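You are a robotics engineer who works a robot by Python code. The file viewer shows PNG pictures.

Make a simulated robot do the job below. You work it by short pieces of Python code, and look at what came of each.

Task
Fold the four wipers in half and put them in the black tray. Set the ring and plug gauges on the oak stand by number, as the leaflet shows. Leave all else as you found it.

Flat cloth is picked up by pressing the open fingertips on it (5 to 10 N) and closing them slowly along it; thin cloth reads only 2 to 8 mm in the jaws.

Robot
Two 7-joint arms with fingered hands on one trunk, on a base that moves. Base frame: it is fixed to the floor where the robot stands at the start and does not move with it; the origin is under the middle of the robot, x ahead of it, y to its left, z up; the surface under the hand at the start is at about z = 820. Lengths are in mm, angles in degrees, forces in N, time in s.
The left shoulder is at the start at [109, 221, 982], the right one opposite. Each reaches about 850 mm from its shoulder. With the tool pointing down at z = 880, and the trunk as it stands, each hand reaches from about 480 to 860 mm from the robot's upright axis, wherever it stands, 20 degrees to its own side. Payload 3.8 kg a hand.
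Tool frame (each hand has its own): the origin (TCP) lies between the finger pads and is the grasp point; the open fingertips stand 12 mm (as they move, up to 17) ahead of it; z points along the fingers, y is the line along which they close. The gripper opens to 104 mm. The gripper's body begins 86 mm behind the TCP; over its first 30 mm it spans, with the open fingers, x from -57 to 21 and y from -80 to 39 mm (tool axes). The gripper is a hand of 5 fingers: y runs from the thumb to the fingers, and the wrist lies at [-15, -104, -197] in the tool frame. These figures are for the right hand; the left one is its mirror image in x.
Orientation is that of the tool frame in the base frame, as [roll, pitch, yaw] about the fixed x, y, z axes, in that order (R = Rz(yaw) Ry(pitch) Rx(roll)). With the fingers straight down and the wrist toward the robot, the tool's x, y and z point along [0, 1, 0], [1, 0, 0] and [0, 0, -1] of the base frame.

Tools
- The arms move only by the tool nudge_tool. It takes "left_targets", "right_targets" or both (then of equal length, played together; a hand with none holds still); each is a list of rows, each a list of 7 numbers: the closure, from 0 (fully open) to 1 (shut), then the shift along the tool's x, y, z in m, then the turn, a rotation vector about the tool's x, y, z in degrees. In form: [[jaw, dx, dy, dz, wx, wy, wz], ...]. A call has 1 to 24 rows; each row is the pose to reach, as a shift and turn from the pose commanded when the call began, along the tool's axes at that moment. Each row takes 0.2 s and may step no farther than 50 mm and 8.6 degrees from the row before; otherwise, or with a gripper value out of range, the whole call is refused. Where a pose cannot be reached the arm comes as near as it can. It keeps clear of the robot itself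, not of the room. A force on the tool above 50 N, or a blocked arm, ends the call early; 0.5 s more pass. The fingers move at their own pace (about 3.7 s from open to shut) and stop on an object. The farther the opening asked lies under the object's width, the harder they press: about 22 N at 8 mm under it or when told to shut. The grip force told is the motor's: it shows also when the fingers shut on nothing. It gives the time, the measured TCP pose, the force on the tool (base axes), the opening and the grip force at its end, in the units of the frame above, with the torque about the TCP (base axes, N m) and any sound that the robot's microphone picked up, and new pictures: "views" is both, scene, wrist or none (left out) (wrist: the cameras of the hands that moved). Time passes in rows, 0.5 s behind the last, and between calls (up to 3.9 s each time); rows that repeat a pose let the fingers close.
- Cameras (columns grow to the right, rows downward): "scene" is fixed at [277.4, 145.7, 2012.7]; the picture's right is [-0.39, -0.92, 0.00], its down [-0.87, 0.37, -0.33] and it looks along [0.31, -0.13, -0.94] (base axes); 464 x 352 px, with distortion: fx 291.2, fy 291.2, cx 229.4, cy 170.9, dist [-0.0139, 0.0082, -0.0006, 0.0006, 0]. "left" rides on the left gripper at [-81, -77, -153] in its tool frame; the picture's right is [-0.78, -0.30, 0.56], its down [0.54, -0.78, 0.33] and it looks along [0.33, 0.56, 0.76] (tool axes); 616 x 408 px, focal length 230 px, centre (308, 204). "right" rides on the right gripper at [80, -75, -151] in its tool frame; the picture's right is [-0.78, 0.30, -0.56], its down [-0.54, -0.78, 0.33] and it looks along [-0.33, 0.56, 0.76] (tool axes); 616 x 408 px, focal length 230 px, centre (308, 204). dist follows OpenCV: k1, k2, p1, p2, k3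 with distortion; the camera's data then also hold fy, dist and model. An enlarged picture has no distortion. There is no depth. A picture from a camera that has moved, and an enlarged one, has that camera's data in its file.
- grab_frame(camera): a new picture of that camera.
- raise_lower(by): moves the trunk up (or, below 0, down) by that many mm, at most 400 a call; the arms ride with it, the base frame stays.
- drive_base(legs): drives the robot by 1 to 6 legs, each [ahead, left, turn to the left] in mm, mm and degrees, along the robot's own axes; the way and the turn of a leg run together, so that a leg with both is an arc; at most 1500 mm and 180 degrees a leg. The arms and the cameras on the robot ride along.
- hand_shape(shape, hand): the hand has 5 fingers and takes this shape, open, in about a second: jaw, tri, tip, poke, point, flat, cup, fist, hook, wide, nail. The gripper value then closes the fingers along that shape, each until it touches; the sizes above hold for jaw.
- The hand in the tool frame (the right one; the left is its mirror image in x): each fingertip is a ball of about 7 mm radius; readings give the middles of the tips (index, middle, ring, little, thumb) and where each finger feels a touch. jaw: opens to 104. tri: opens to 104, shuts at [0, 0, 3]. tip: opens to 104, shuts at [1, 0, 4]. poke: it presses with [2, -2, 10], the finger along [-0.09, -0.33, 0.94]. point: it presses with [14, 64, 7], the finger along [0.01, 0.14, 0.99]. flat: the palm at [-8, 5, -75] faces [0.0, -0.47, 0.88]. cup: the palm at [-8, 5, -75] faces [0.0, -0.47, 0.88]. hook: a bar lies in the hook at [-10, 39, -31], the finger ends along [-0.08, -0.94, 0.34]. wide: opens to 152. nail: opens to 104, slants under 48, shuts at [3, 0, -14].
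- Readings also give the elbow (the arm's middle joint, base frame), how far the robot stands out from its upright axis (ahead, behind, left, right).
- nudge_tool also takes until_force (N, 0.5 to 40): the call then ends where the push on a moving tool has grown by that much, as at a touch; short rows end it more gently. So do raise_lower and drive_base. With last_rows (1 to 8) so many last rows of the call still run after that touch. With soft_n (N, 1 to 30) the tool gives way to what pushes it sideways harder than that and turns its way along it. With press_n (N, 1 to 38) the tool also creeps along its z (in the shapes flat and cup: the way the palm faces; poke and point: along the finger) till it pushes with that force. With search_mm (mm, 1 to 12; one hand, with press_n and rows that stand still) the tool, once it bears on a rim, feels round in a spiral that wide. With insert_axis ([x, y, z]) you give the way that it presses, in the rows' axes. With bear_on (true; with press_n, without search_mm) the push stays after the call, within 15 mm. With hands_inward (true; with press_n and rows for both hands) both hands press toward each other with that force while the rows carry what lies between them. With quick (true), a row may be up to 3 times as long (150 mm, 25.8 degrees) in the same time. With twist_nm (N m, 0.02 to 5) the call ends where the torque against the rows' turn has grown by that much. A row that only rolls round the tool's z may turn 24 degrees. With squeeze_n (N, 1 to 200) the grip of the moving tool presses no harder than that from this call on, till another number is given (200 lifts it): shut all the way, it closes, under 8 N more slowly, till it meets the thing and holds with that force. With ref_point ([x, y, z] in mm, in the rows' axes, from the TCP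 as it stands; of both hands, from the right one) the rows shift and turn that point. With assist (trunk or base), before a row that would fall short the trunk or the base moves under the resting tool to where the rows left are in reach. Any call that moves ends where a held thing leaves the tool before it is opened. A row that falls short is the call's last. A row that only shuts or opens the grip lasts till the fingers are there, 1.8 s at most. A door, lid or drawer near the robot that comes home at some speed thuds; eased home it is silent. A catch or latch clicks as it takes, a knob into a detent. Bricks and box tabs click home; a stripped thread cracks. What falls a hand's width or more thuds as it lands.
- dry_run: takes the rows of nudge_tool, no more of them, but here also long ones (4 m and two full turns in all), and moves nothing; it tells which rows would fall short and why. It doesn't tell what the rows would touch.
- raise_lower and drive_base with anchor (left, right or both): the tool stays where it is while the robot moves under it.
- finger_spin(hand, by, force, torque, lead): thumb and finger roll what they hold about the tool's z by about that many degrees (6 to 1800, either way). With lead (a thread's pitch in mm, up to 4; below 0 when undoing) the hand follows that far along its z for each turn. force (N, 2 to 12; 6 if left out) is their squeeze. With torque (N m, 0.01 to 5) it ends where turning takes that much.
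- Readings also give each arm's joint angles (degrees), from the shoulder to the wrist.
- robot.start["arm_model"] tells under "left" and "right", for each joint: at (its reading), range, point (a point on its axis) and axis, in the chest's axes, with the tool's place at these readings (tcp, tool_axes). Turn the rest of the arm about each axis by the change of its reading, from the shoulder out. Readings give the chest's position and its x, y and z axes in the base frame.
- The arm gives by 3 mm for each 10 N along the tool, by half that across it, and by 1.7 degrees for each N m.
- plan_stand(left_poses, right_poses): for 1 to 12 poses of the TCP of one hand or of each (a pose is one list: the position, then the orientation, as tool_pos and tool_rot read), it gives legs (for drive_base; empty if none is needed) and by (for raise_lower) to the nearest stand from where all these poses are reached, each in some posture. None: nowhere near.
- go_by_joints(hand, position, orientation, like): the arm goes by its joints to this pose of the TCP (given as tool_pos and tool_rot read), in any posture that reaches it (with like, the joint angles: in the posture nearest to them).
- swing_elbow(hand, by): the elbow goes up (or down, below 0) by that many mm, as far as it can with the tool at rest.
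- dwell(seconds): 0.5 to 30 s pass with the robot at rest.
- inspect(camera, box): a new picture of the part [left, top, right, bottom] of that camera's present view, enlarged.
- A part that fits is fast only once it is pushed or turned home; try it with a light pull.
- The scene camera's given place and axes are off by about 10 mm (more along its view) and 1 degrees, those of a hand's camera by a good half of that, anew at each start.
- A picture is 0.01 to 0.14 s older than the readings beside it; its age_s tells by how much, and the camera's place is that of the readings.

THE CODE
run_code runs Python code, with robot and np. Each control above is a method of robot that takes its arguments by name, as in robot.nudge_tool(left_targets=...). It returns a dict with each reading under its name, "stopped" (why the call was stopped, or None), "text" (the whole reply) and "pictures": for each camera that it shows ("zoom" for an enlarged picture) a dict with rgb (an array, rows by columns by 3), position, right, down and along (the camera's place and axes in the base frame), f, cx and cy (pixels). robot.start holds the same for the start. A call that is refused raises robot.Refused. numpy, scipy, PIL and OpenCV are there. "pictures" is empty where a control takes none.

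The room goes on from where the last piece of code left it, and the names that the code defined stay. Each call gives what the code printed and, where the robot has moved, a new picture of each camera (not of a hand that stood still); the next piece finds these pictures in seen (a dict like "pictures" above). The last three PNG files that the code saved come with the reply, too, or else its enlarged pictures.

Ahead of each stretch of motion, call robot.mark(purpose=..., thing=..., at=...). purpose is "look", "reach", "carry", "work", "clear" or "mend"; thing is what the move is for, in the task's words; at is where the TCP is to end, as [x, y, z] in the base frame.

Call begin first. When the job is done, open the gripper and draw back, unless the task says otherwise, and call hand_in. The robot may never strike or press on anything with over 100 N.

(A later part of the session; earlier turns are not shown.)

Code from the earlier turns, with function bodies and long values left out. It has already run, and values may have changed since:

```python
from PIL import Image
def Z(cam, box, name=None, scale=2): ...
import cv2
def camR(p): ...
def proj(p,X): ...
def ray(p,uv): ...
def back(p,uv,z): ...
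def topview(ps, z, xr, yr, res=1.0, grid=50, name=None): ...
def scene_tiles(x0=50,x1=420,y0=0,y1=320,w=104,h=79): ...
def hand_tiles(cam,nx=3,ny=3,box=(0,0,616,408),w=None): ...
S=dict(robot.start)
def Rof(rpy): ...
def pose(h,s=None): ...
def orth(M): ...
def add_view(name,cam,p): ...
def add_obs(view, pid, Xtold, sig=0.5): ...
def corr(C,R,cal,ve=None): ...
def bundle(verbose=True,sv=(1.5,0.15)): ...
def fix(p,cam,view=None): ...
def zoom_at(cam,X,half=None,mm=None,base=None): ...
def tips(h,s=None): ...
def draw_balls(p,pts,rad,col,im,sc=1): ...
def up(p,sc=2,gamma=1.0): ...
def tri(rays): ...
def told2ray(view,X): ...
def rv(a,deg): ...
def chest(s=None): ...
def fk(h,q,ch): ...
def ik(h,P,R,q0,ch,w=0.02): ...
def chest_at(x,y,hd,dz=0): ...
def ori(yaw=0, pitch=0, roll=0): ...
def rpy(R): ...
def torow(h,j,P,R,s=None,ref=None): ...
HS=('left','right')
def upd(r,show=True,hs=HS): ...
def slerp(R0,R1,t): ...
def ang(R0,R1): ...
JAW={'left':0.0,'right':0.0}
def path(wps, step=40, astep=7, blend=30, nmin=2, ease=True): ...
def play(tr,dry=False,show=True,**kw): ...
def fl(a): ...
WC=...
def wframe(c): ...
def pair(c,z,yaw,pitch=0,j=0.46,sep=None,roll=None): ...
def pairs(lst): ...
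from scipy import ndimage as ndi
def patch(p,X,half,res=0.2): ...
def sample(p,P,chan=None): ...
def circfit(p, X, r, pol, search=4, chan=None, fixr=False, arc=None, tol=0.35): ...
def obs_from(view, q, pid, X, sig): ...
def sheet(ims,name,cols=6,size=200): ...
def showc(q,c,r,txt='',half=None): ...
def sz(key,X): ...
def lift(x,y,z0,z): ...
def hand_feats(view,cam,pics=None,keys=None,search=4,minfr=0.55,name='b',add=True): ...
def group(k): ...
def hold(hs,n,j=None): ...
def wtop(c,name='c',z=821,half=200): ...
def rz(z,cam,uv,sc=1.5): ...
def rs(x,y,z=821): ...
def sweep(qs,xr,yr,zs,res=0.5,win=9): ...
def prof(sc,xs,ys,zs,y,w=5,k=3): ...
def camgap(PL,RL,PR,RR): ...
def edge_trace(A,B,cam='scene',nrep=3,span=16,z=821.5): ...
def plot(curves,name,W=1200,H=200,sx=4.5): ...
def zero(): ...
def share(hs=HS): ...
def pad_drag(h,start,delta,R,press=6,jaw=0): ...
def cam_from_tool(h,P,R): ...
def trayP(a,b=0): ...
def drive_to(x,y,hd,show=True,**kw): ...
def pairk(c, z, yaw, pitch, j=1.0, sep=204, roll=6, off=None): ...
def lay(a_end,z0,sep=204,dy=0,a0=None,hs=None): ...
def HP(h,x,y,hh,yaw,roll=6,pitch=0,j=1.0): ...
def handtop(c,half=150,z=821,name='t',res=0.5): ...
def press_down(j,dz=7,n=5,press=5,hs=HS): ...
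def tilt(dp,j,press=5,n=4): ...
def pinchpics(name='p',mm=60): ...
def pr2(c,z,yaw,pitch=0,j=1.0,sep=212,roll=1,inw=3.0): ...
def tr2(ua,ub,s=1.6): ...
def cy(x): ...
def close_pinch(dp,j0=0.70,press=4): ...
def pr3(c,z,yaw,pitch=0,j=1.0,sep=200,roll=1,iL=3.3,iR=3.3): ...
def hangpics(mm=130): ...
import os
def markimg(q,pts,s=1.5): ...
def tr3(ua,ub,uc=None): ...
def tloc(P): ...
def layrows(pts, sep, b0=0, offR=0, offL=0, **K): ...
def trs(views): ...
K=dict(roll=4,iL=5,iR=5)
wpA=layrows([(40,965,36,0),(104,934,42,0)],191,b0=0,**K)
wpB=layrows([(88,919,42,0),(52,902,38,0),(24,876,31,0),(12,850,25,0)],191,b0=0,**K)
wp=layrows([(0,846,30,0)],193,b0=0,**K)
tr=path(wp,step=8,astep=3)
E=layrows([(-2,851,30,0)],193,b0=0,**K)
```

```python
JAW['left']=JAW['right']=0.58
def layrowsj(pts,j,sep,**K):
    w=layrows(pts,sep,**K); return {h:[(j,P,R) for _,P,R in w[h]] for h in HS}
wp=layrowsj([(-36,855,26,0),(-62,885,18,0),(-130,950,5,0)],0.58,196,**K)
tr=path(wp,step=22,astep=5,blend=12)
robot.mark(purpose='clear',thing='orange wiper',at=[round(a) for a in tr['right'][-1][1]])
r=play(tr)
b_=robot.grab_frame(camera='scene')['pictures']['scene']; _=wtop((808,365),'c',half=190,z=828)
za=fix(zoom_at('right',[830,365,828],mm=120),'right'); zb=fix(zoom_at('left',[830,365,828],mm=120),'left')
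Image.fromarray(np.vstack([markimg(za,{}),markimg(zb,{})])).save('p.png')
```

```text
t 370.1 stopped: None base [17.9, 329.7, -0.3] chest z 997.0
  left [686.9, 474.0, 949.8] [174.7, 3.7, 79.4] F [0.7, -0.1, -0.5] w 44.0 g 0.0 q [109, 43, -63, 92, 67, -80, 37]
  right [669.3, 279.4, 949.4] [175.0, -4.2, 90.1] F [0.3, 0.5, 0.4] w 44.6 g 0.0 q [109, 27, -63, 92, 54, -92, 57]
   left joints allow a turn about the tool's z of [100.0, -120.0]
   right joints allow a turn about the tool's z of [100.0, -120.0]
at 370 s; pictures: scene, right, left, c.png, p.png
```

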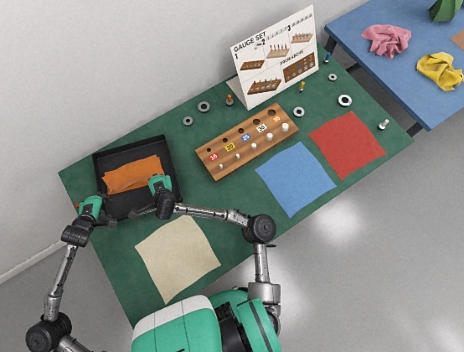

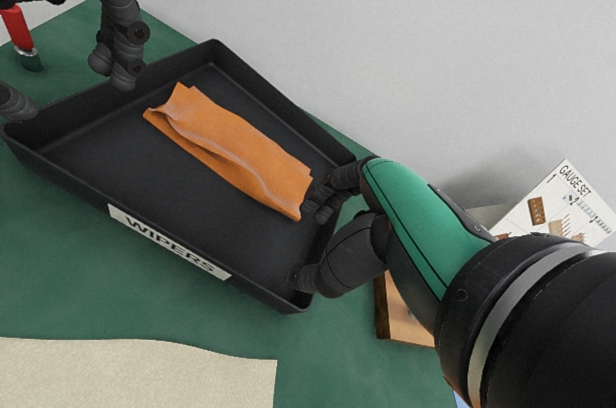

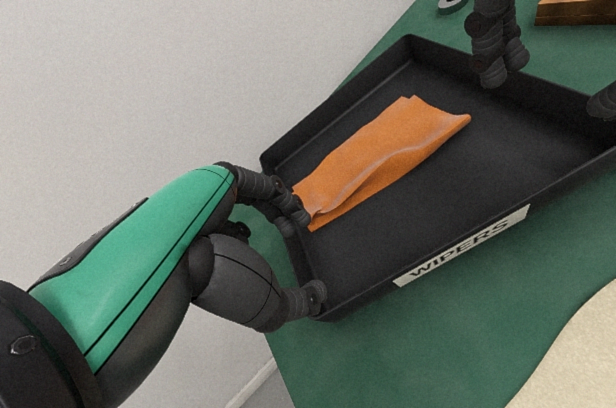

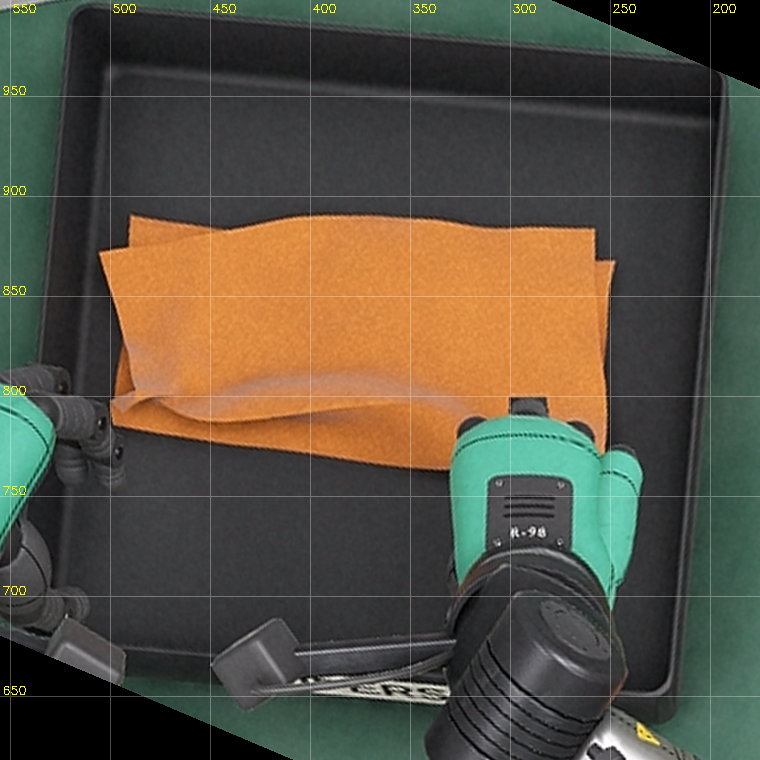

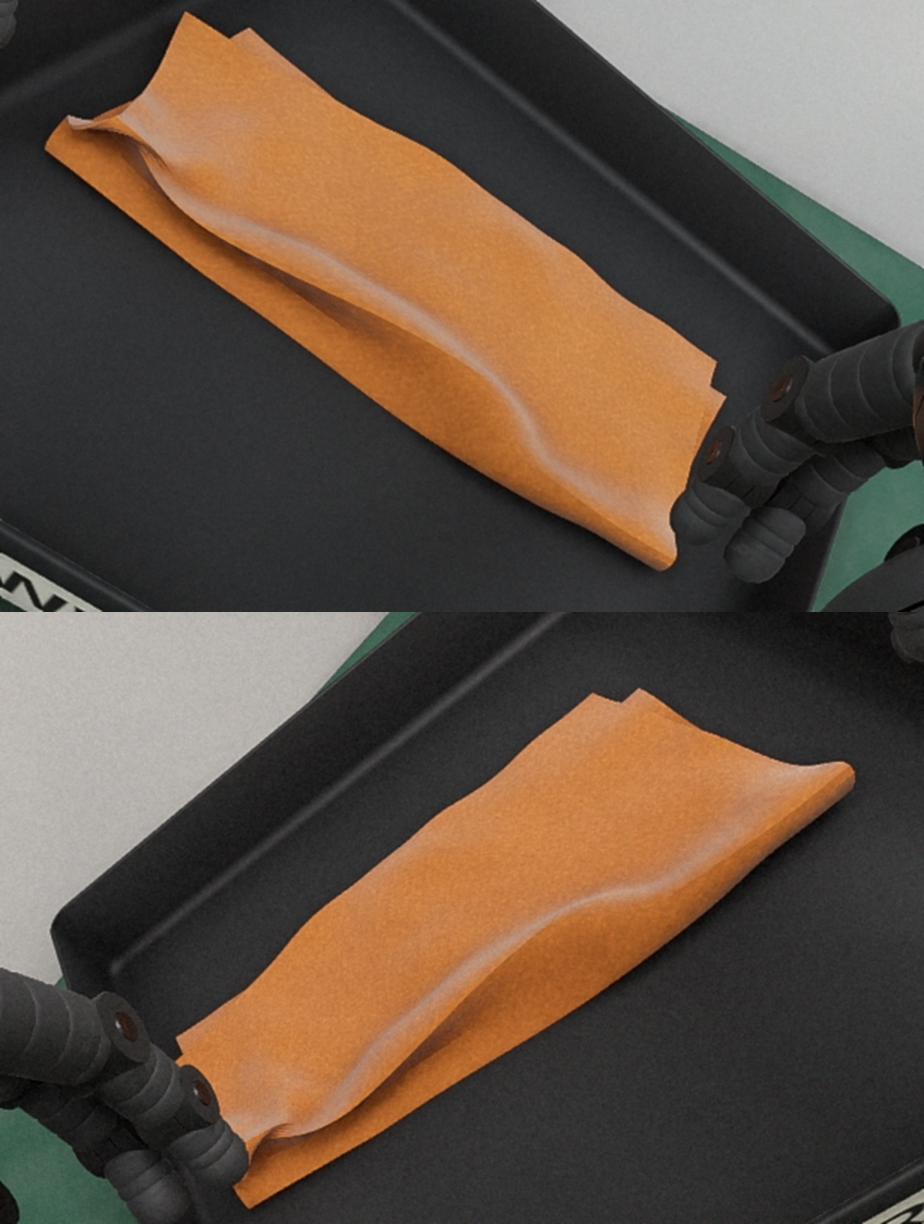

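```python
def corners(c,half=190,z=821.5,name='c'):
    bb=robot.grab_frame(camera='scene')['pictures']['scene']
    q=fix(zoom_at('scene',[c[0],c[1],820],mm=half+25,base=bb),'scene')
    xr=(int(c[0]-half),int(c[0]+half)); yr=(int(c[1]-half),int(c[1]+half)); raw=topview(q,z,xr,yr,0.5,50,name)
    lab=cv2.cvtColor(raw,cv2.COLOR_RGB2LAB).astype(float); n=raw.shape[0]//2; ref=np.median(lab[n-40:n+40,n-40:n+40].reshape(-1,3),0)
    d=np.linalg.norm((lab-ref)*[0.5,1,1],axis=2); m=(d<22).astype(np.uint8); L,_=ndi.label(m); m=ndi.binary_fill_holes(L==L[n,n]).astype(np.uint8)
    cn=max(cv2.findContours(m,cv2.RETR_EXTERNAL,cv2.CHAIN_APPROX_NONE)[0],key=len)[:,0]
    XY=np.column_stack([xr[1]-cn[:,1]*0.5,yr[1]-cn[:,0]*0.5]); return XY
XY=corners((442,316))
u=rv([0,0,1],11)[:2,:2]; loc=(XY-[442,316])@u
CC=np.array([XY[np.argmax(loc@s)] for s in ([1,1],[1,-1],[-1,-1],[-1,1])]); print(CC,WC['cream'])
print('mid left',(CC[0]+CC[3])/2,'mid right',(CC[1]+CC[2])/2)
k=abs(loc[:,0])<30
for side in (1,-1):
    kk=k&(loc[:,1]*side>0); print(side,[ (int(a),round(float(np.mean(loc[kk&(abs(loc[:,0]-a)<2),1])),1)) for a in (-28,-14,0,14,28)])
```

```text
[[541.  460. ]
 [573.5 215.5]
 [344.  168.5]
 [294.  412. ]] [[541.8 462.6]
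 [591.  216.3]
 [342.1 169.5]
 [293.  416. ]]
mid left [417.5 436. ] mid right [458.8 192. ]
1 [(-28, 121.2), (-14, 121.1), (0, 120.5), (14, 119.6), (28, 118.5)]
-1 [(-28, -130.5), (-14, -132.2), (0, -133.0), (14, -133.4), (28, -133.3)]
at 370 s; pictures: c.png
```

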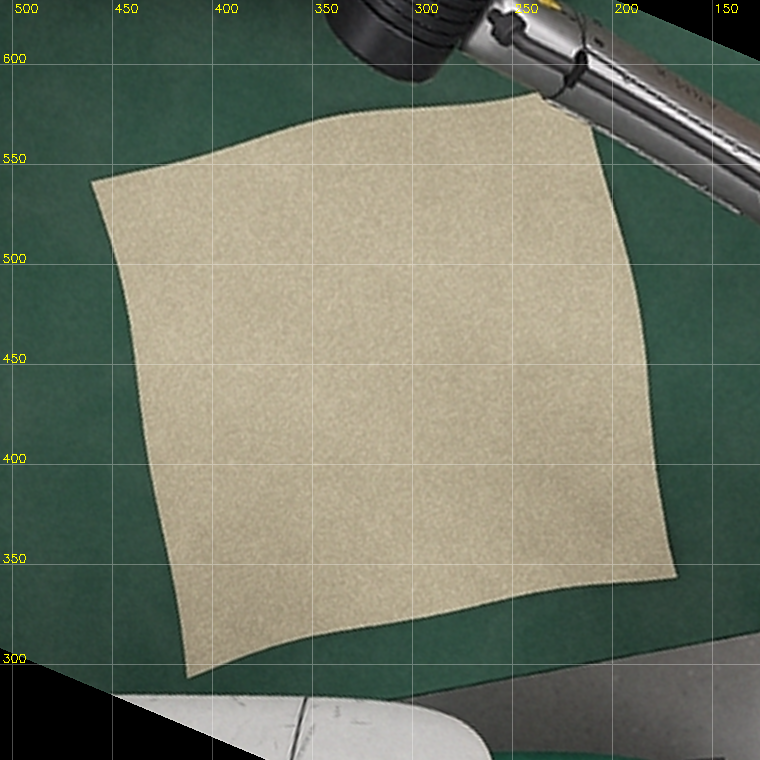

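```python
def pinchpose(c,yaw,bl,br,z,j=0.545,pl=0.0,pr=-0.5):
    v=rv([0,0,1],yaw)@[0,1,0]; C=np.array([c[0],c[1],z],float)
    return {'left':(j,C+v*bl,ori(yaw-3,pl,-1)),'right':(j,C+v*br,ori(yaw+3,pr,1))}
T=pinchpose((442,315.5),11.2,99.5,-111.5,832)
print({h:T[h][1].round(1) for h in HS},camgap(*T['left'][1:],*T['right'][1:]))
for bx,by in [(-92,330),(-110,310),(-130,300)]:
    ch=chest_at(bx,by,0); print(bx,by,[ (lambda o:(o[0].round().astype(int).tolist(),round(o[1],1)))(ik(h,T[h][1],T[h][2],np.array(S[h+'_joint angles']),ch)) for h in HS])
```

```text
{'left': array([422.7, 413.1, 832. ]), 'right': array([463.7, 206.1, 832. ])} 19.84820556497847
-92 330 [([100, 43, -71, 126, 53, -101, 83], np.float64(0.0)), ([94, 53, -64, 120, 61, -81, 49], np.float64(0.0))]
-110 310 [([99, 46, -70, 124, 53, -98, 79], np.float64(0.0)), ([95, 48, -65, 115, 59, -82, 49], np.float64(0.0))]
-130 300 [([99, 46, -70, 121, 53, -95, 75], np.float64(0.0)), ([96, 44, -66, 110, 58, -81, 47], np.float64(0.0))]
at 370 s; pictures: none, as the robot has not moved
```

```python
T=pinchpose((442,315.5),11.2,99.5,-111.5,841)
robot.mark(purpose='reach',thing='cream wiper',at=[464,206,832])
r=drive_to(-100,330,0,show=False)
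wp={h:[(0.545,T[h][1]+[12,0,38],T[h][2]),T[h]] for h in HS}
tr=path(wp,step=30,astep=5,blend=18)
print(len(tr['left']),min(round(camgap(a[1],a[2],b[1],b[2])) for a,b in zip(tr['left'],tr['right'])))
r=play(tr); zero()
for h in HS: print(h,tips(h)[[0,1,4]].round(1).tolist())
handtop((450,312),half=190); os.remove('_t.png')
```

```text
9 20
t 373.6 stopped: None base [-102.2, 329.7, 0.2] chest z 996.8
  left [420.1, 413.4, 841.8] [179.6, 1.1, 98.1] F [0.6, -0.1, -0.6] w 46.2 g 0.1 q [102, 42, -71, 126, 54, -100, 82]
  right [460.7, 206.0, 843.1] [-179.6, -0.9, 104.2] F [0.3, 0.5, 0.5] w 46.4 g 0.1 q [92, 52, -60, 119, 61, -84, 47]
   left joints allow a turn about the tool's z of [240.0, -120.0]
   right joints allow a turn about the tool's z of [150.0, -200.0]
left [[450.8, 409.3, 837.9], [448.4, 426.2, 837.4], [389.2, 408.7, 838.4]]
right [[488.0, 221.9, 839.5], [492.5, 205.4, 839.1], [430.6, 198.1, 840.7]]
at 374 s; pictures: scene, right, left, t.png
```

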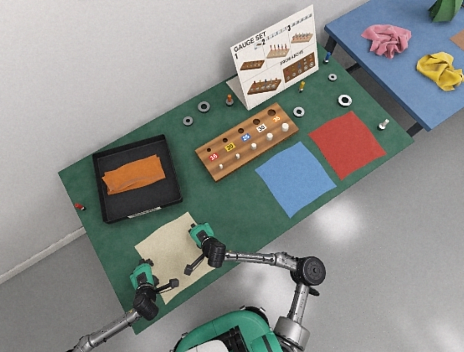

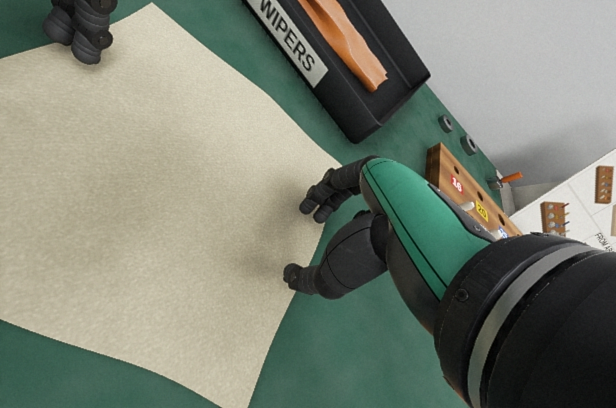

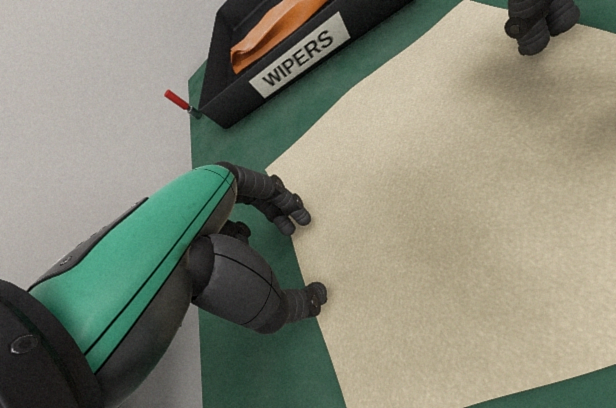

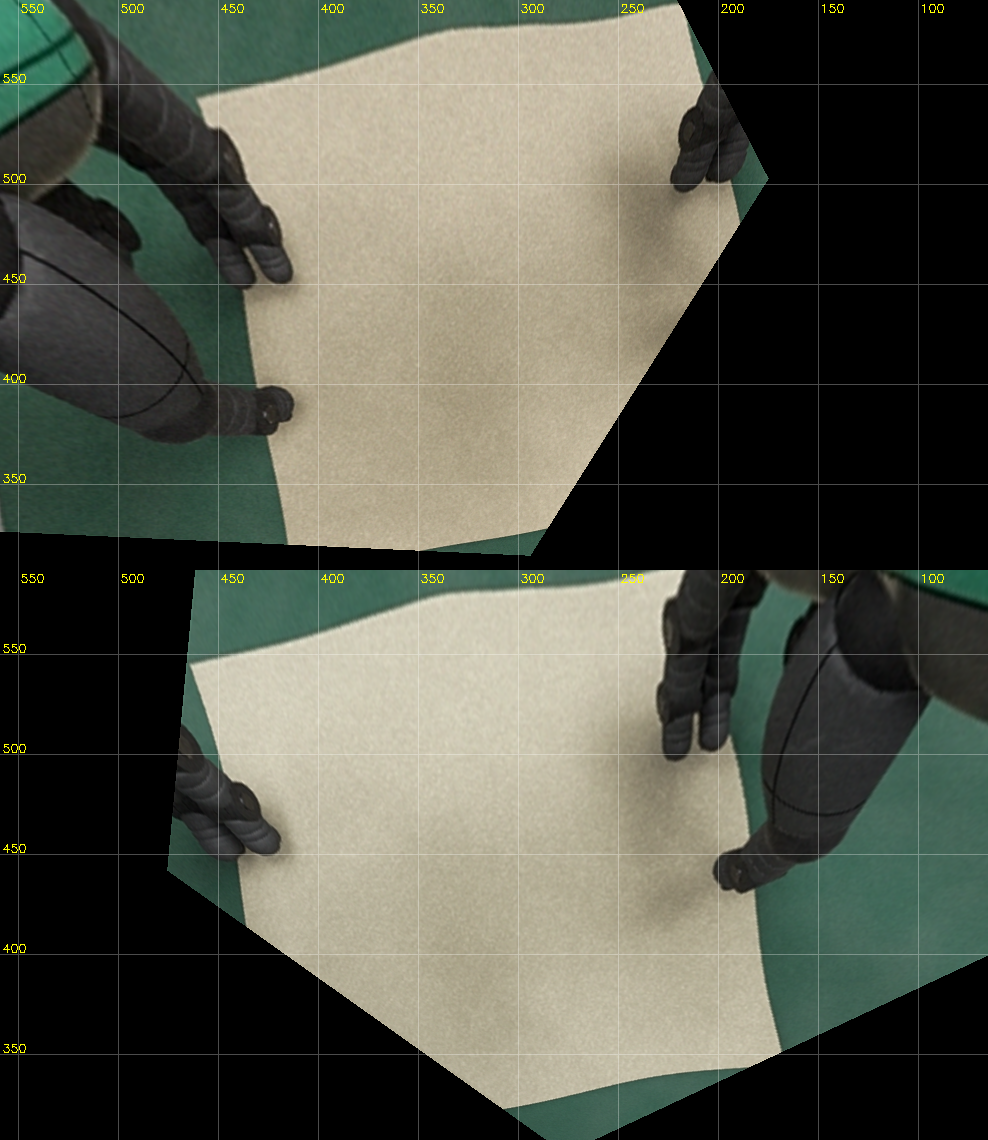

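```python
def press_to(T,press=7,j=0.545,zc=833.5):
    rows={}
    for h in T:
        p,R=pose(h); P=np.array([T[h][1][0],T[h][1][1],zc])
        rows[h+'_targets']=[torow(h,j,np.array([P[0],P[1],p[2]+(zc-p[2])*k]),T[h][2]) for k in (0.35,0.8,1,1,1,1)]
    r=upd(robot.nudge_tool(**rows,press_n=press),True,list(T)); share(list(T))
    for h in T: print(h,tips(h)[[0,1,4]].round(1).tolist())
    return r
T=pinchpose((443,315.5),11.2,99.5,-111.5,833)
r=press_to(T); pinchpics()
```

```text
t 375.2 stopped: None base [-102.2, 329.7, 0.2] chest z 996.9
  left [424.2, 413.7, 832.7] [179.9, 0.9, 98.3] F [1.1, 1.8, 8.2] w 45.6 g 0.0 q [101, 42, -72, 124, 53, -100, 82]
  right [464.8, 206.4, 833.2] [180.0, -0.9, 104.2] F [0.8, -0.2, 8.3] w 45.9 g 0.1 q [91, 51, -60, 118, 59, -82, 47]
   left_mean force [0.98, 0.29, 10.29]
   right_mean force [0.8, -0.11, 9.65]
   left joints allow a turn about the tool's z of [240.0, -120.0]
   right joints allow a turn about the tool's z of [150.0, -200.0]
left load 8.8 centre x,y 5.5 2.5 tips [[-8.3, 29.8, 4.3], [8.4, 30.0, 3.9], [-0.2, -31.3, 3.2]]
right load 7.8 centre x,y -2.1 -3.9 tips [[8.7, 30.4, 3.5], [-9.1, 30.2, 3.5], [-0.3, -31.1, 2.6]]
left [[454.9, 409.7, 828.6], [452.7, 426.3, 828.7], [393.3, 408.9, 829.4]]
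right [[492.1, 222.3, 829.8], [496.3, 205.0, 829.6], [434.7, 198.5, 830.6]]
at 375 s; pictures: scene, right, left, p.png
```

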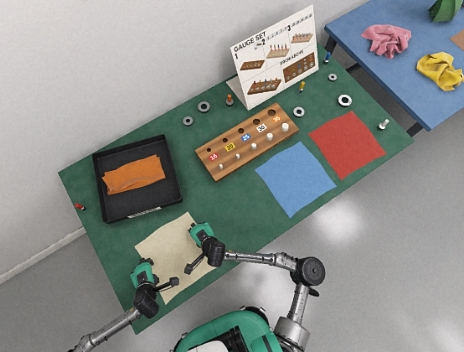

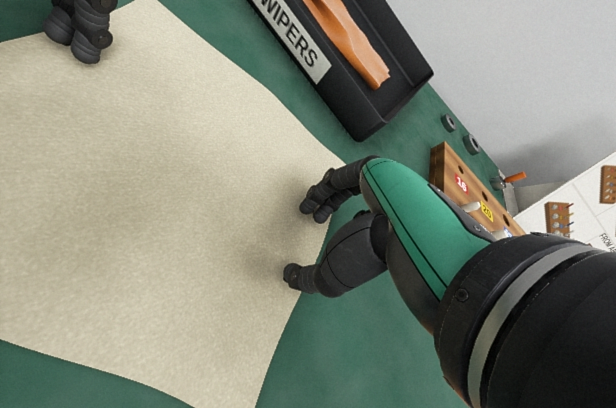

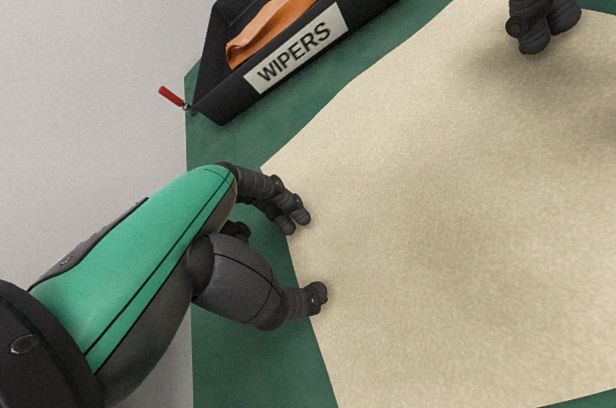

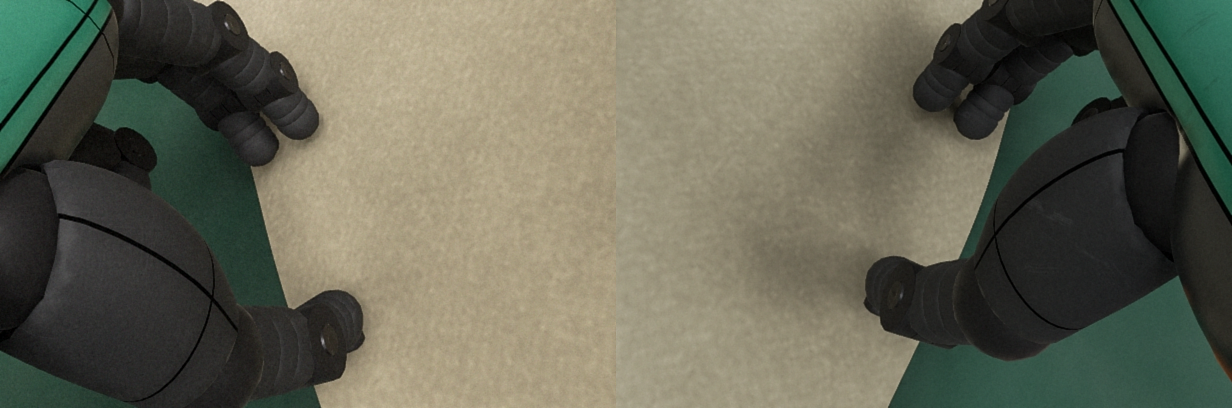

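```python
robot.mark(purpose='work',thing='cream wiper',at=[465,206,832])
rows={h+'_targets':[[1.0,0,0,0,0,0,0]]*4 for h in HS}
r=upd(robot.nudge_tool(**rows,press_n=7)); JAW['left']=JAW['right']=1.0; share()
pinchpics(); handtop((450,312),half=190); os.remove('_t.png')
```

```text
t 377.8 stopped: stopped in row 1 (left hand): the held thing left the tool; the commanded pose is now the measured one base [-102.2, 329.7, 0.2] chest z 996.9
  left [424.5, 414.2, 832.2] [179.7, 0.9, 98.3] F [0.3, 0.9, 5.5] w 0.0 g 0.0 q [101, 42, -72, 125, 52, -100, 82]
  right [464.5, 207.1, 831.9] [-179.7, -1.0, 104.2] F [0.0, 0.5, 0.5] w 6.5 g 21.9 q [91, 51, -60, 119, 59, -82, 47]
   left joints allow a turn about the tool's z of [240.0, -120.0]
   right joints allow a turn about the tool's z of [150.0, -200.0]
   stopped in row 1 (left hand) the held thing left the tool; the commanded pose is now the measured one
left load 6.1 centre x,y 6.9 -1.8 tips [[-8.9, -0.7, 3.1], [9.0, 12.2, 4.0], [2.4, -8.9, 2.1]]
right no load [[6.7, -5.1, 2.9], [-9.8, 11.7, 0.2], [-3.1, 1.2, -3.1]]
at 379 s; pictures: scene, right, left, p.png, t.png
```

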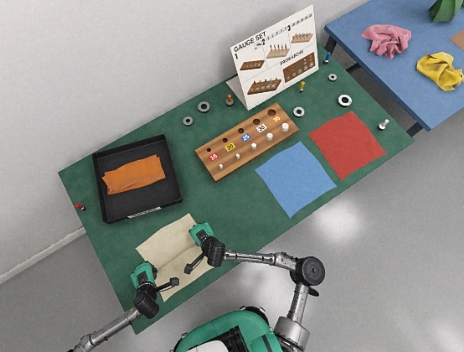

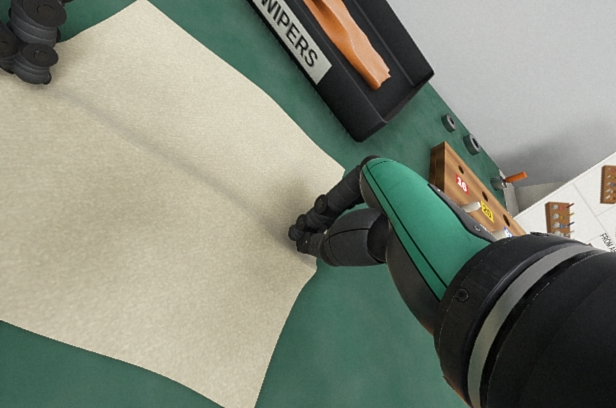

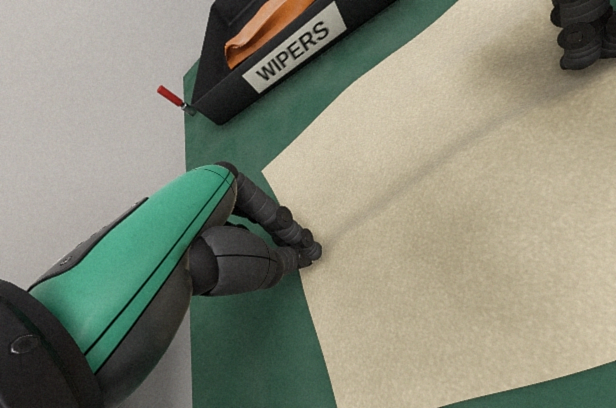

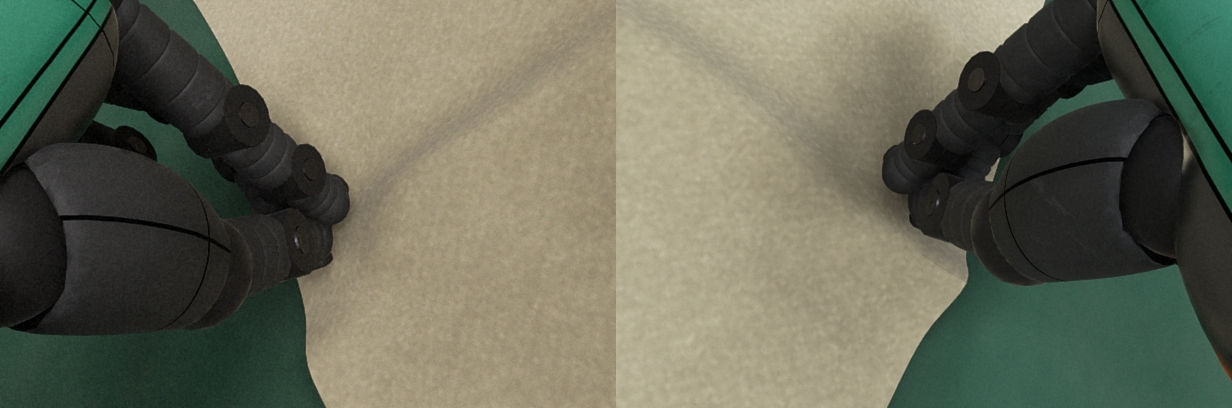

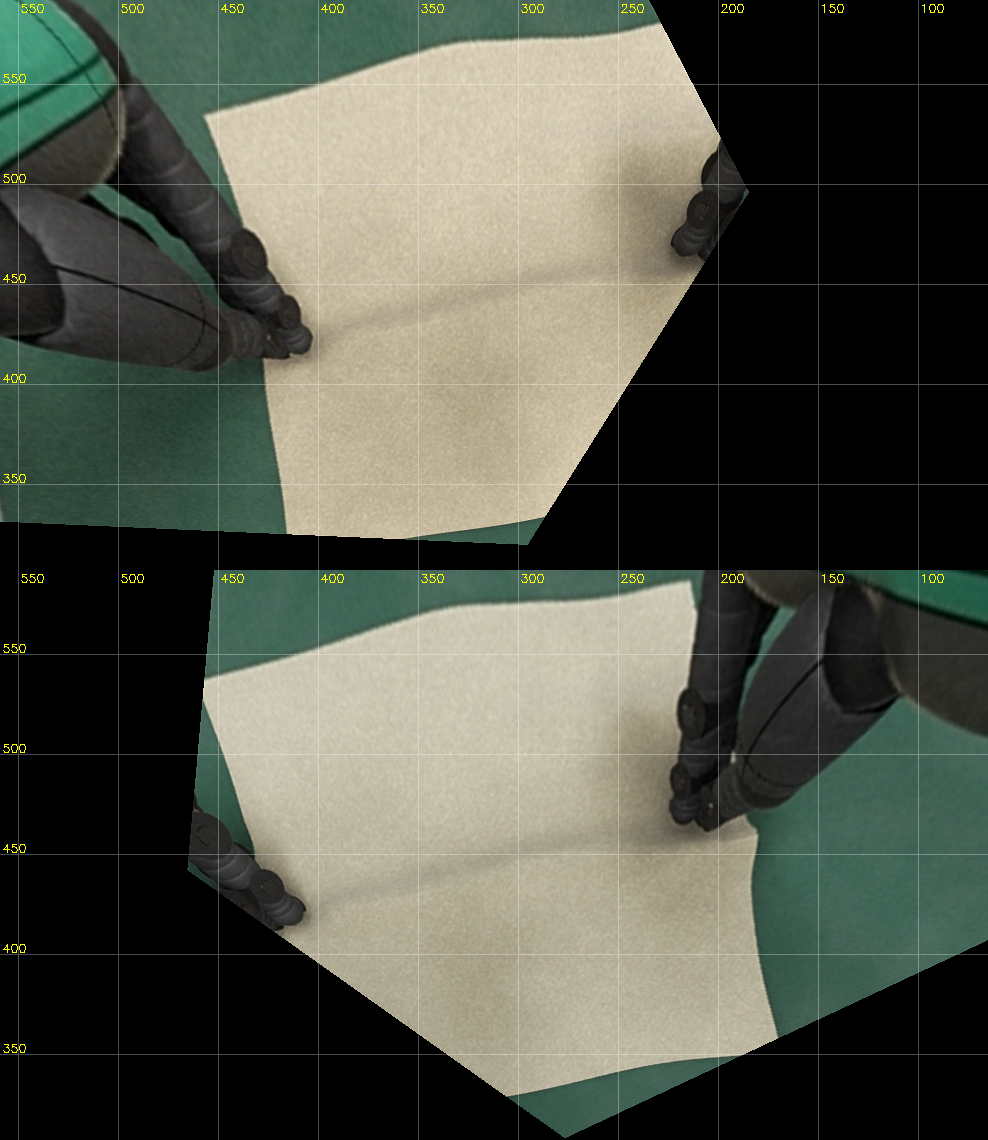

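```python
robot.mark(purpose='mend',thing='cream wiper',at=[465,206,832])
P0={h:pose(h) for h in HS}
tr={h:[(1.0,P0[h][0]+[0,0,5],P0[h][1]),(0.14,P0[h][0]+[0,0,10],P0[h][1])]+[(0.14,P0[h][0]+[0,0,12],P0[h][1])]*13 for h in HS}
r=play(tr); zero()
for h in HS: print(h,tips(h)[[0,1,4]].round(1).tolist())
handtop((450,312),half=190); os.remove('_t.png')
qs=[fix(zoom_at(h,[443,312,828],mm=90),h) for h in HS]
zs=np.arange(814,850,0.7)
xs,ys,H_,Q_,sc=sweep(qs,(370,520),(210,410),zs,res=0.4,win=9)
Image.fromarray(np.vstack([prof(sc,xs,ys,zs,y,k=3,w=8) for y in (380,345,310,275,240)])).save('z.png')
```

```text
t 381.9 stopped: None base [-102.2, 329.7, 0.2] chest z 997.0
  left [424.6, 413.9, 841.4] [179.9, 0.9, 98.2] F [0.4, 0.0, -0.6] w 90.5 g 0.0 q [101, 42, -71, 124, 54, -101, 82]
  right [465.3, 207.0, 843.8] [-179.6, -1.0, 104.2] F [-0.1, 0.6, 0.3] w 91.0 g 0.1 q [92, 51, -60, 118, 61, -84, 47]
   left_mean force [0.42, 0.16, -0.5]
   right_mean force [-0.05, 0.59, 0.36]
   left joints allow a turn about the tool's z of [230.0, -120.0]
   right joints allow a turn about the tool's z of [150.0, -190.0]
left [[476.1, 412.1, 838.3], [475.6, 430.5, 836.7], [372.1, 406.6, 838.2]]
right [[512.0, 228.7, 838.6], [517.9, 211.1, 839.3], [413.3, 194.1, 841.6]]
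at 382 s; pictures: scene, right, left, t.png, z.png
```

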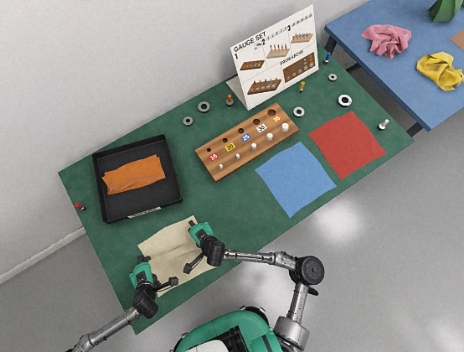

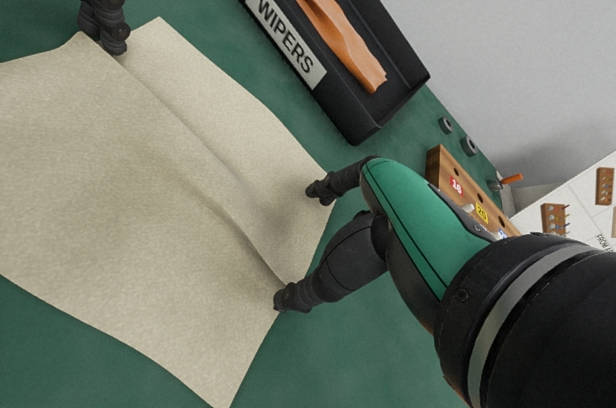

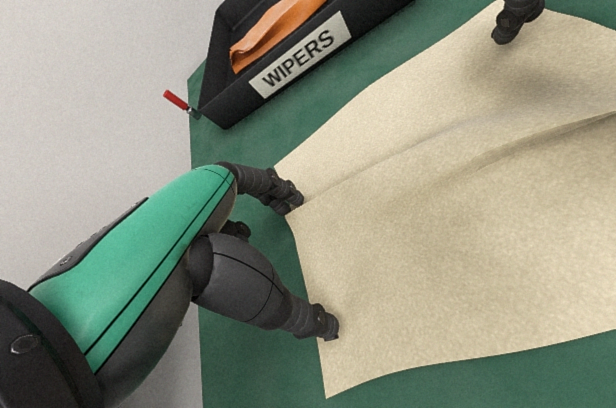

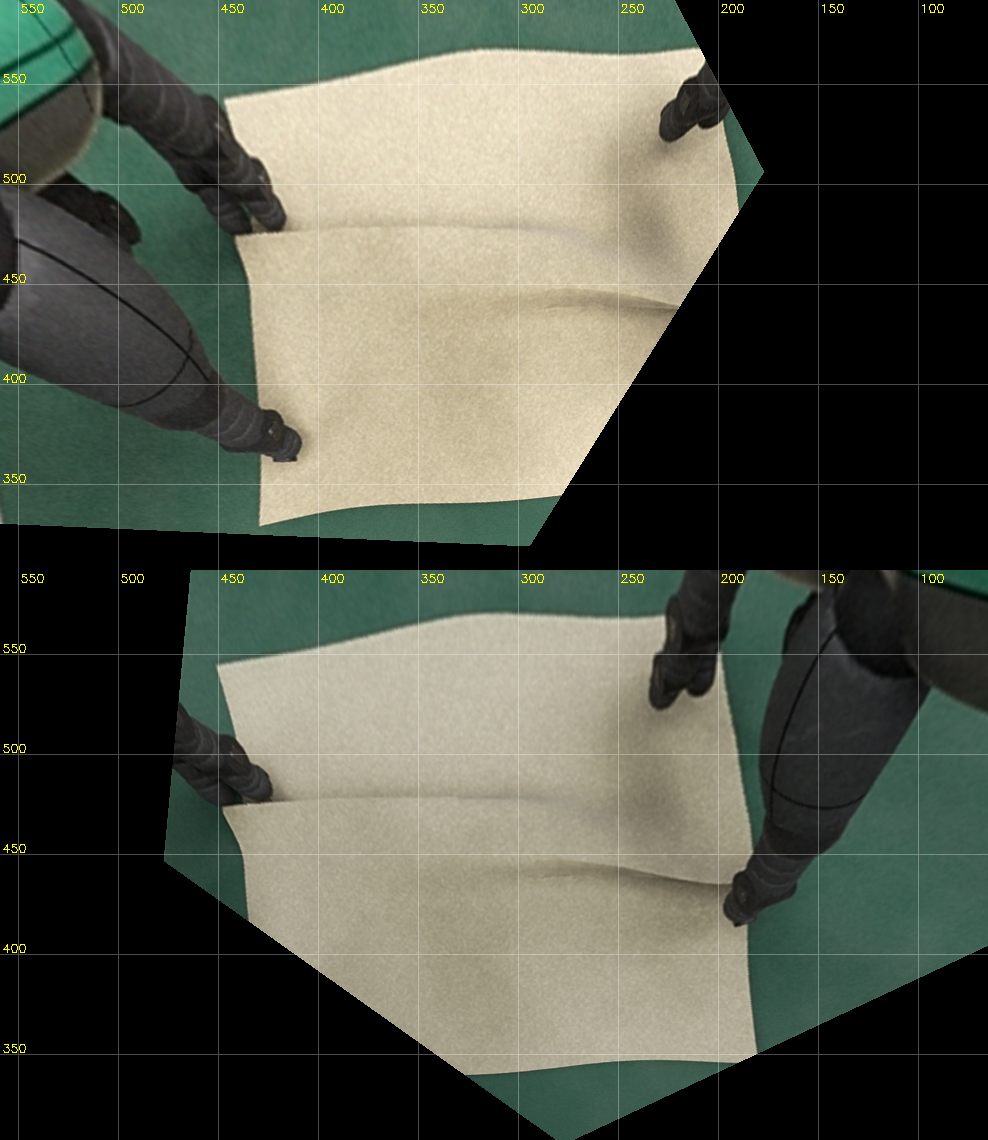

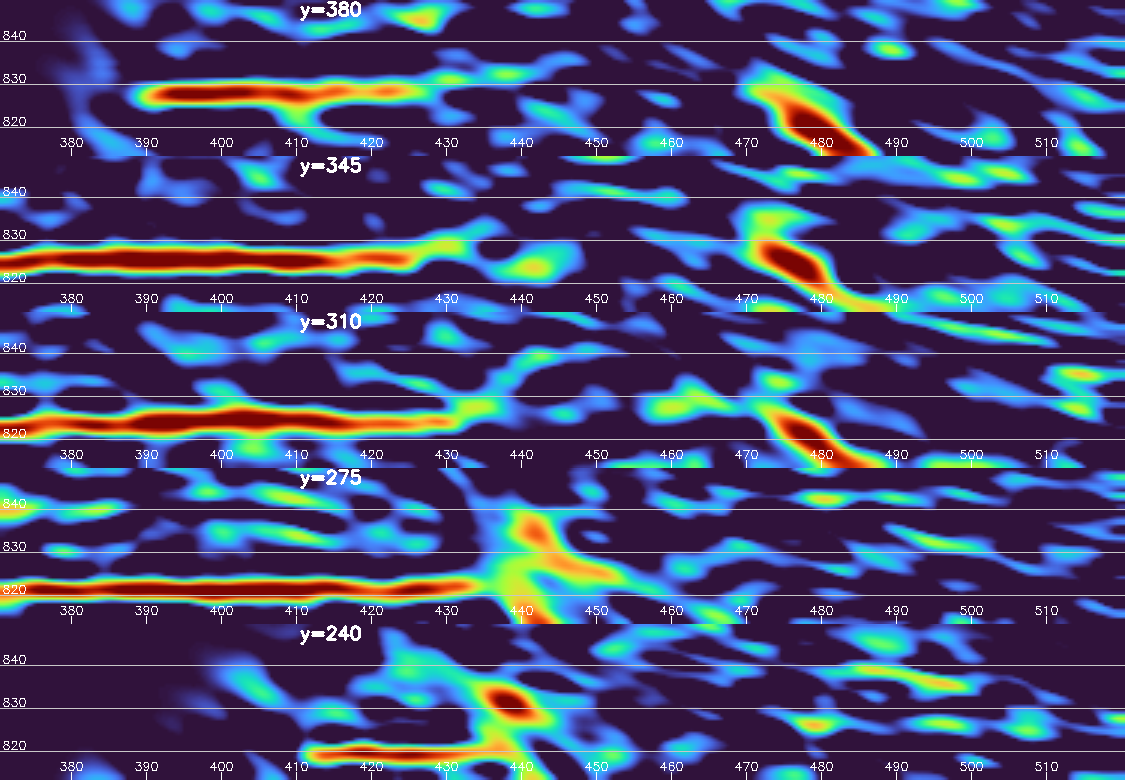

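```python
b_=robot.grab_frame(camera='scene')['pictures']['scene']; _=wtop((442,316),'c',half=190,z=821.5)
ims=[]
for h,yr in (('left',(370,480)),('right',(150,260))):
    qs=[fix(p,h) for p in hand_tiles(h,2,2,box=(150,0,616,408) if h=='left' else (100,0,450,408))]
    topview(qs,821.5,(300,600),yr,0.3,25,'_t'); ims.append(np.array(Image.open('_t.png')))
os.remove('_t.png'); Image.fromarray(np.hstack(ims)).save('t.png')
```

```text
at 382 s; pictures: c.png, t.png
```

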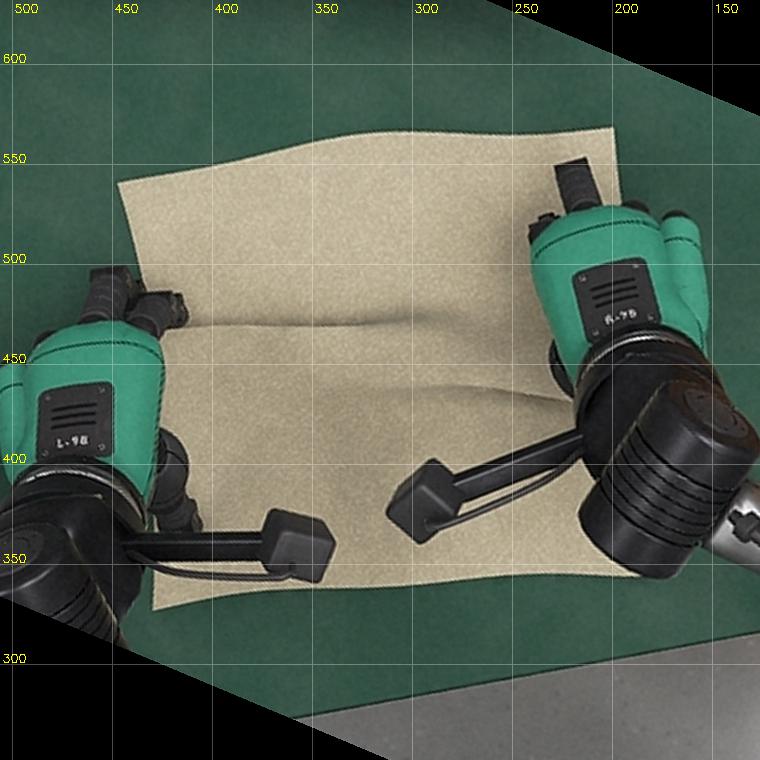

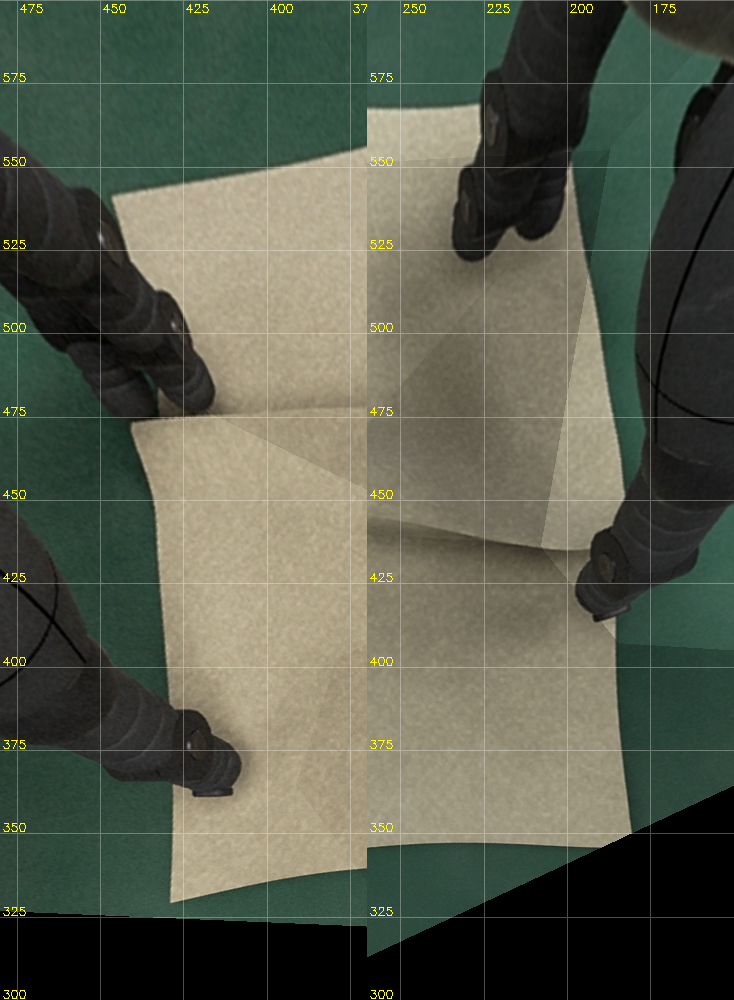

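```python
T={'left':(0.245,np.array([432.5,412.5,841.]),ori(2,0,-1.3)),'right':(0.29,np.array([459,207.5,841.]),ori(9,-0.5,1.3))}
print(camgap(*T['left'][1:],*T['right'][1:]))
robot.mark(purpose='mend',thing='cream wiper',at=[459,207,832])
tr=path({h:[T[h]] for h in HS},step=5,astep=2); r=play(tr,show=False); zero()
def press_to(T,press=7,zc=833.5):
    rows={}
    for h in T:
        p,R=pose(h); P=np.array([T[h][1][0],T[h][1][1],zc])
        rows[h+'_targets']=[torow(h,T[h][0],np.array([P[0],P[1],p[2]+(zc-p[2])*k]),T[h][2]) for k in (0.35,0.8,1,1,1,1)]; JAW[h]=T[h][0]
    r=upd(robot.nudge_tool(**rows,press_n=press),True,list(T)); share(list(T))
    for h in T: print(h,tips(h)[[0,1,4]].round(1).tolist())
    return r
r=press_to(T); pinchpics(mm=70)
```

```text
19.267395925508836
t 385.4 stopped: None base [-102.2, 329.7, 0.2] chest z 996.8
  left [433.1, 411.8, 832.1] [179.5, 1.2, 92.0] F [0.9, -0.3, 6.3] w 78.3 g 0.1 q [100, 44, -71, 124, 53, -95, 75]
  right [458.9, 207.8, 832.9] [179.8, -1.7, 98.6] F [0.7, -0.2, 6.7] w 71.8 g 0.1 q [91, 51, -60, 121, 56, -86, 54]
   left_mean force [0.9, -0.14, 8.78]
   right_mean force [1.04, -0.19, 8.4]
   left joints allow a turn about the tool's z of [230.0, -130.0]
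   right joints allow a turn about the tool's z of [140.0, -200.0]
left load 6.9 centre x,y 8.5 12.7 tips [[-9.2, 46.3, 4.5], [8.3, 45.8, 4.7], [-0.5, -46.8, 2.8]]
right load 6.2 centre x,y -12.2 46.4 tips [[9.0, 44.4, 3.9], [-9.9, 43.9, 3.4], [0.2, -44.3, 2.4]]
left [[479.7, 404.1, 828.2], [478.6, 421.6, 827.6], [386.4, 409.6, 828.9]]
right [[501.5, 223.4, 829.4], [503.8, 204.7, 829.4], [415.1, 201.4, 830.4]]
at 385 s; pictures: scene, right, left, p.png
```

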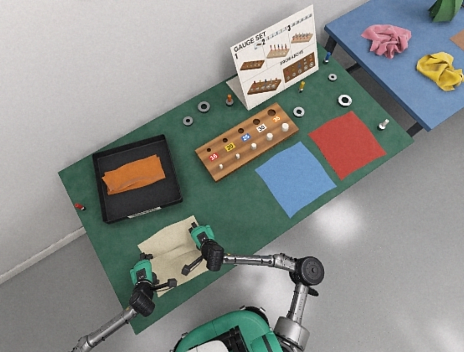

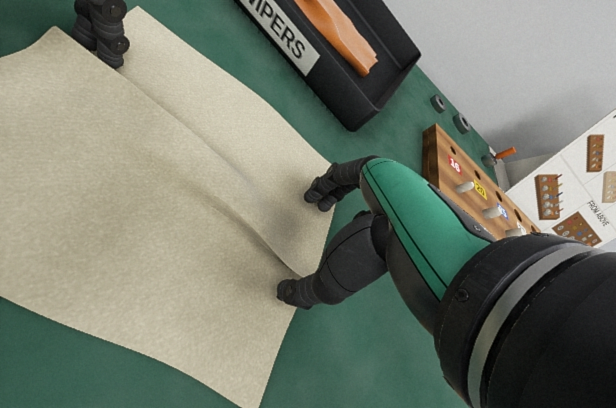

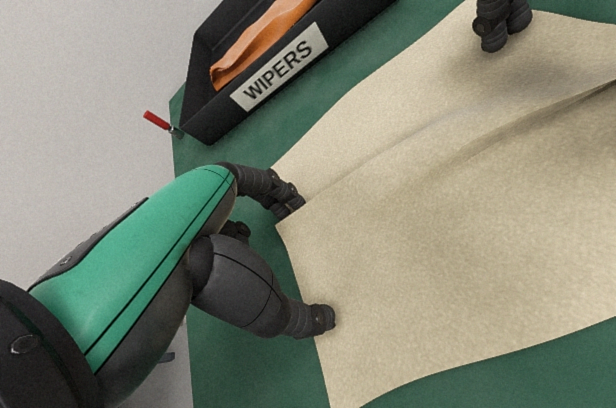

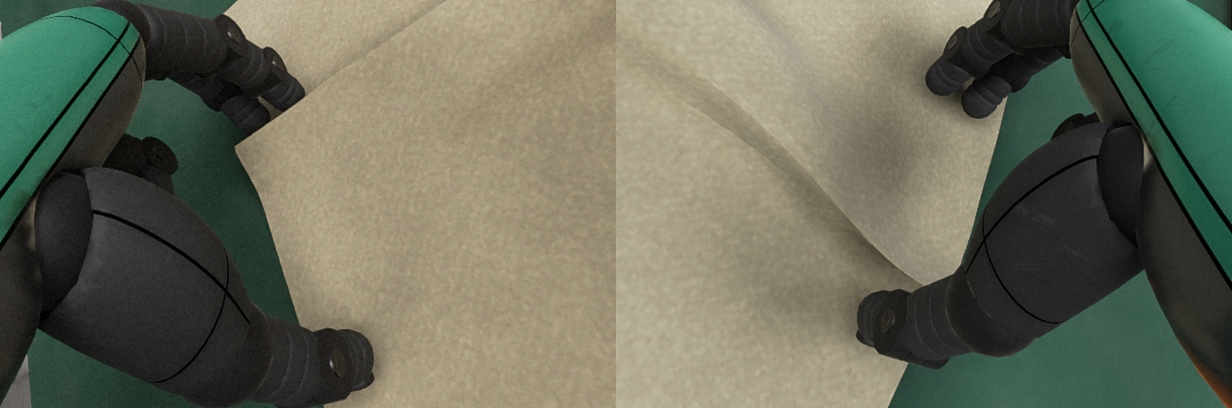

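```python
robot.mark(purpose='work',thing='cream wiper',at=[459,207,832])
rows={'left_targets':[[0.245,0,0,0,0,0,0]]*3,'right_targets':[[0.29,0,0,0,-0.45,0,0],[0.29,0,0,0,-0.7,0,0],[0.29,0,0,0,-0.7,0,0]]}
r=upd(robot.nudge_tool(**rows,press_n=6),False); share()
```

```text
left load 6.3 centre x,y 0.9 49.3 tips [[-9.2, 46.3, 4.5], [7.5, 45.8, 4.1], [1.3, -49.9, 2.0]]
right load 5.6 centre x,y -1.3 30.1 tips [[9.0, 44.4, 3.9], [-9.9, 43.9, 3.4], [-0.2, -45.9, 2.7]]
at 386 s; pictures: scene
```

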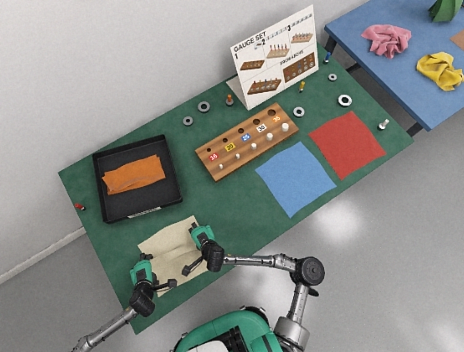

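```python
rows={'left_targets':[[0.245,0,0,0,-0.7,0,0]]*2+[[1.0,0,0,0,-0.7,0,0]]*9,'right_targets':[[0.29,0,0,0,-0.4,0,0]]*2+[[1.0,0,0,0,-0.4,0,0]]*9}
r=upd(robot.nudge_tool(**rows,press_n=6)); JAW['left']=JAW['right']=1.0; share()
pinchpics(); handtop((450,312),half=190); os.remove('_t.png')
```

```text
t 391.8 stopped: None base [-102.2, 329.7, 0.2] chest z 996.9
  left [432.1, 413.0, 832.8] [178.9, 1.5, 92.0] F [-0.2, 0.8, 4.9] w 0.0 g 22.1 q [99, 44, -71, 124, 52, -94, 75]
  right [457.4, 209.0, 831.9] [179.3, -1.6, 98.7] F [-2.0, 0.7, 5.8] w 7.0 g 21.5 q [90, 51, -60, 121, 56, -85, 54]
   left_mean force [1.51, -0.5, 6.11]
   right_mean force [-0.87, 0.81, 5.88]
   left joints allow a turn about the tool's z of [230.0, -130.0]
   right joints allow a turn about the tool's z of [130.0, -210.0]
left load 5.5 centre x,y -13.6 29.8 tips [[-11.4, 11.4, 6.0], [11.5, -6.4, -2.4], [-4.8, 0.1, 0.3]]
right load 5.3 centre x,y 6.3 -5.8 tips [[9.2, -1.0, 3.2], [-8.8, 10.1, -0.5], [-1.0, -8.1, -0.1]]
at 392 s; pictures: scene, right, left, p.png, t.png
```

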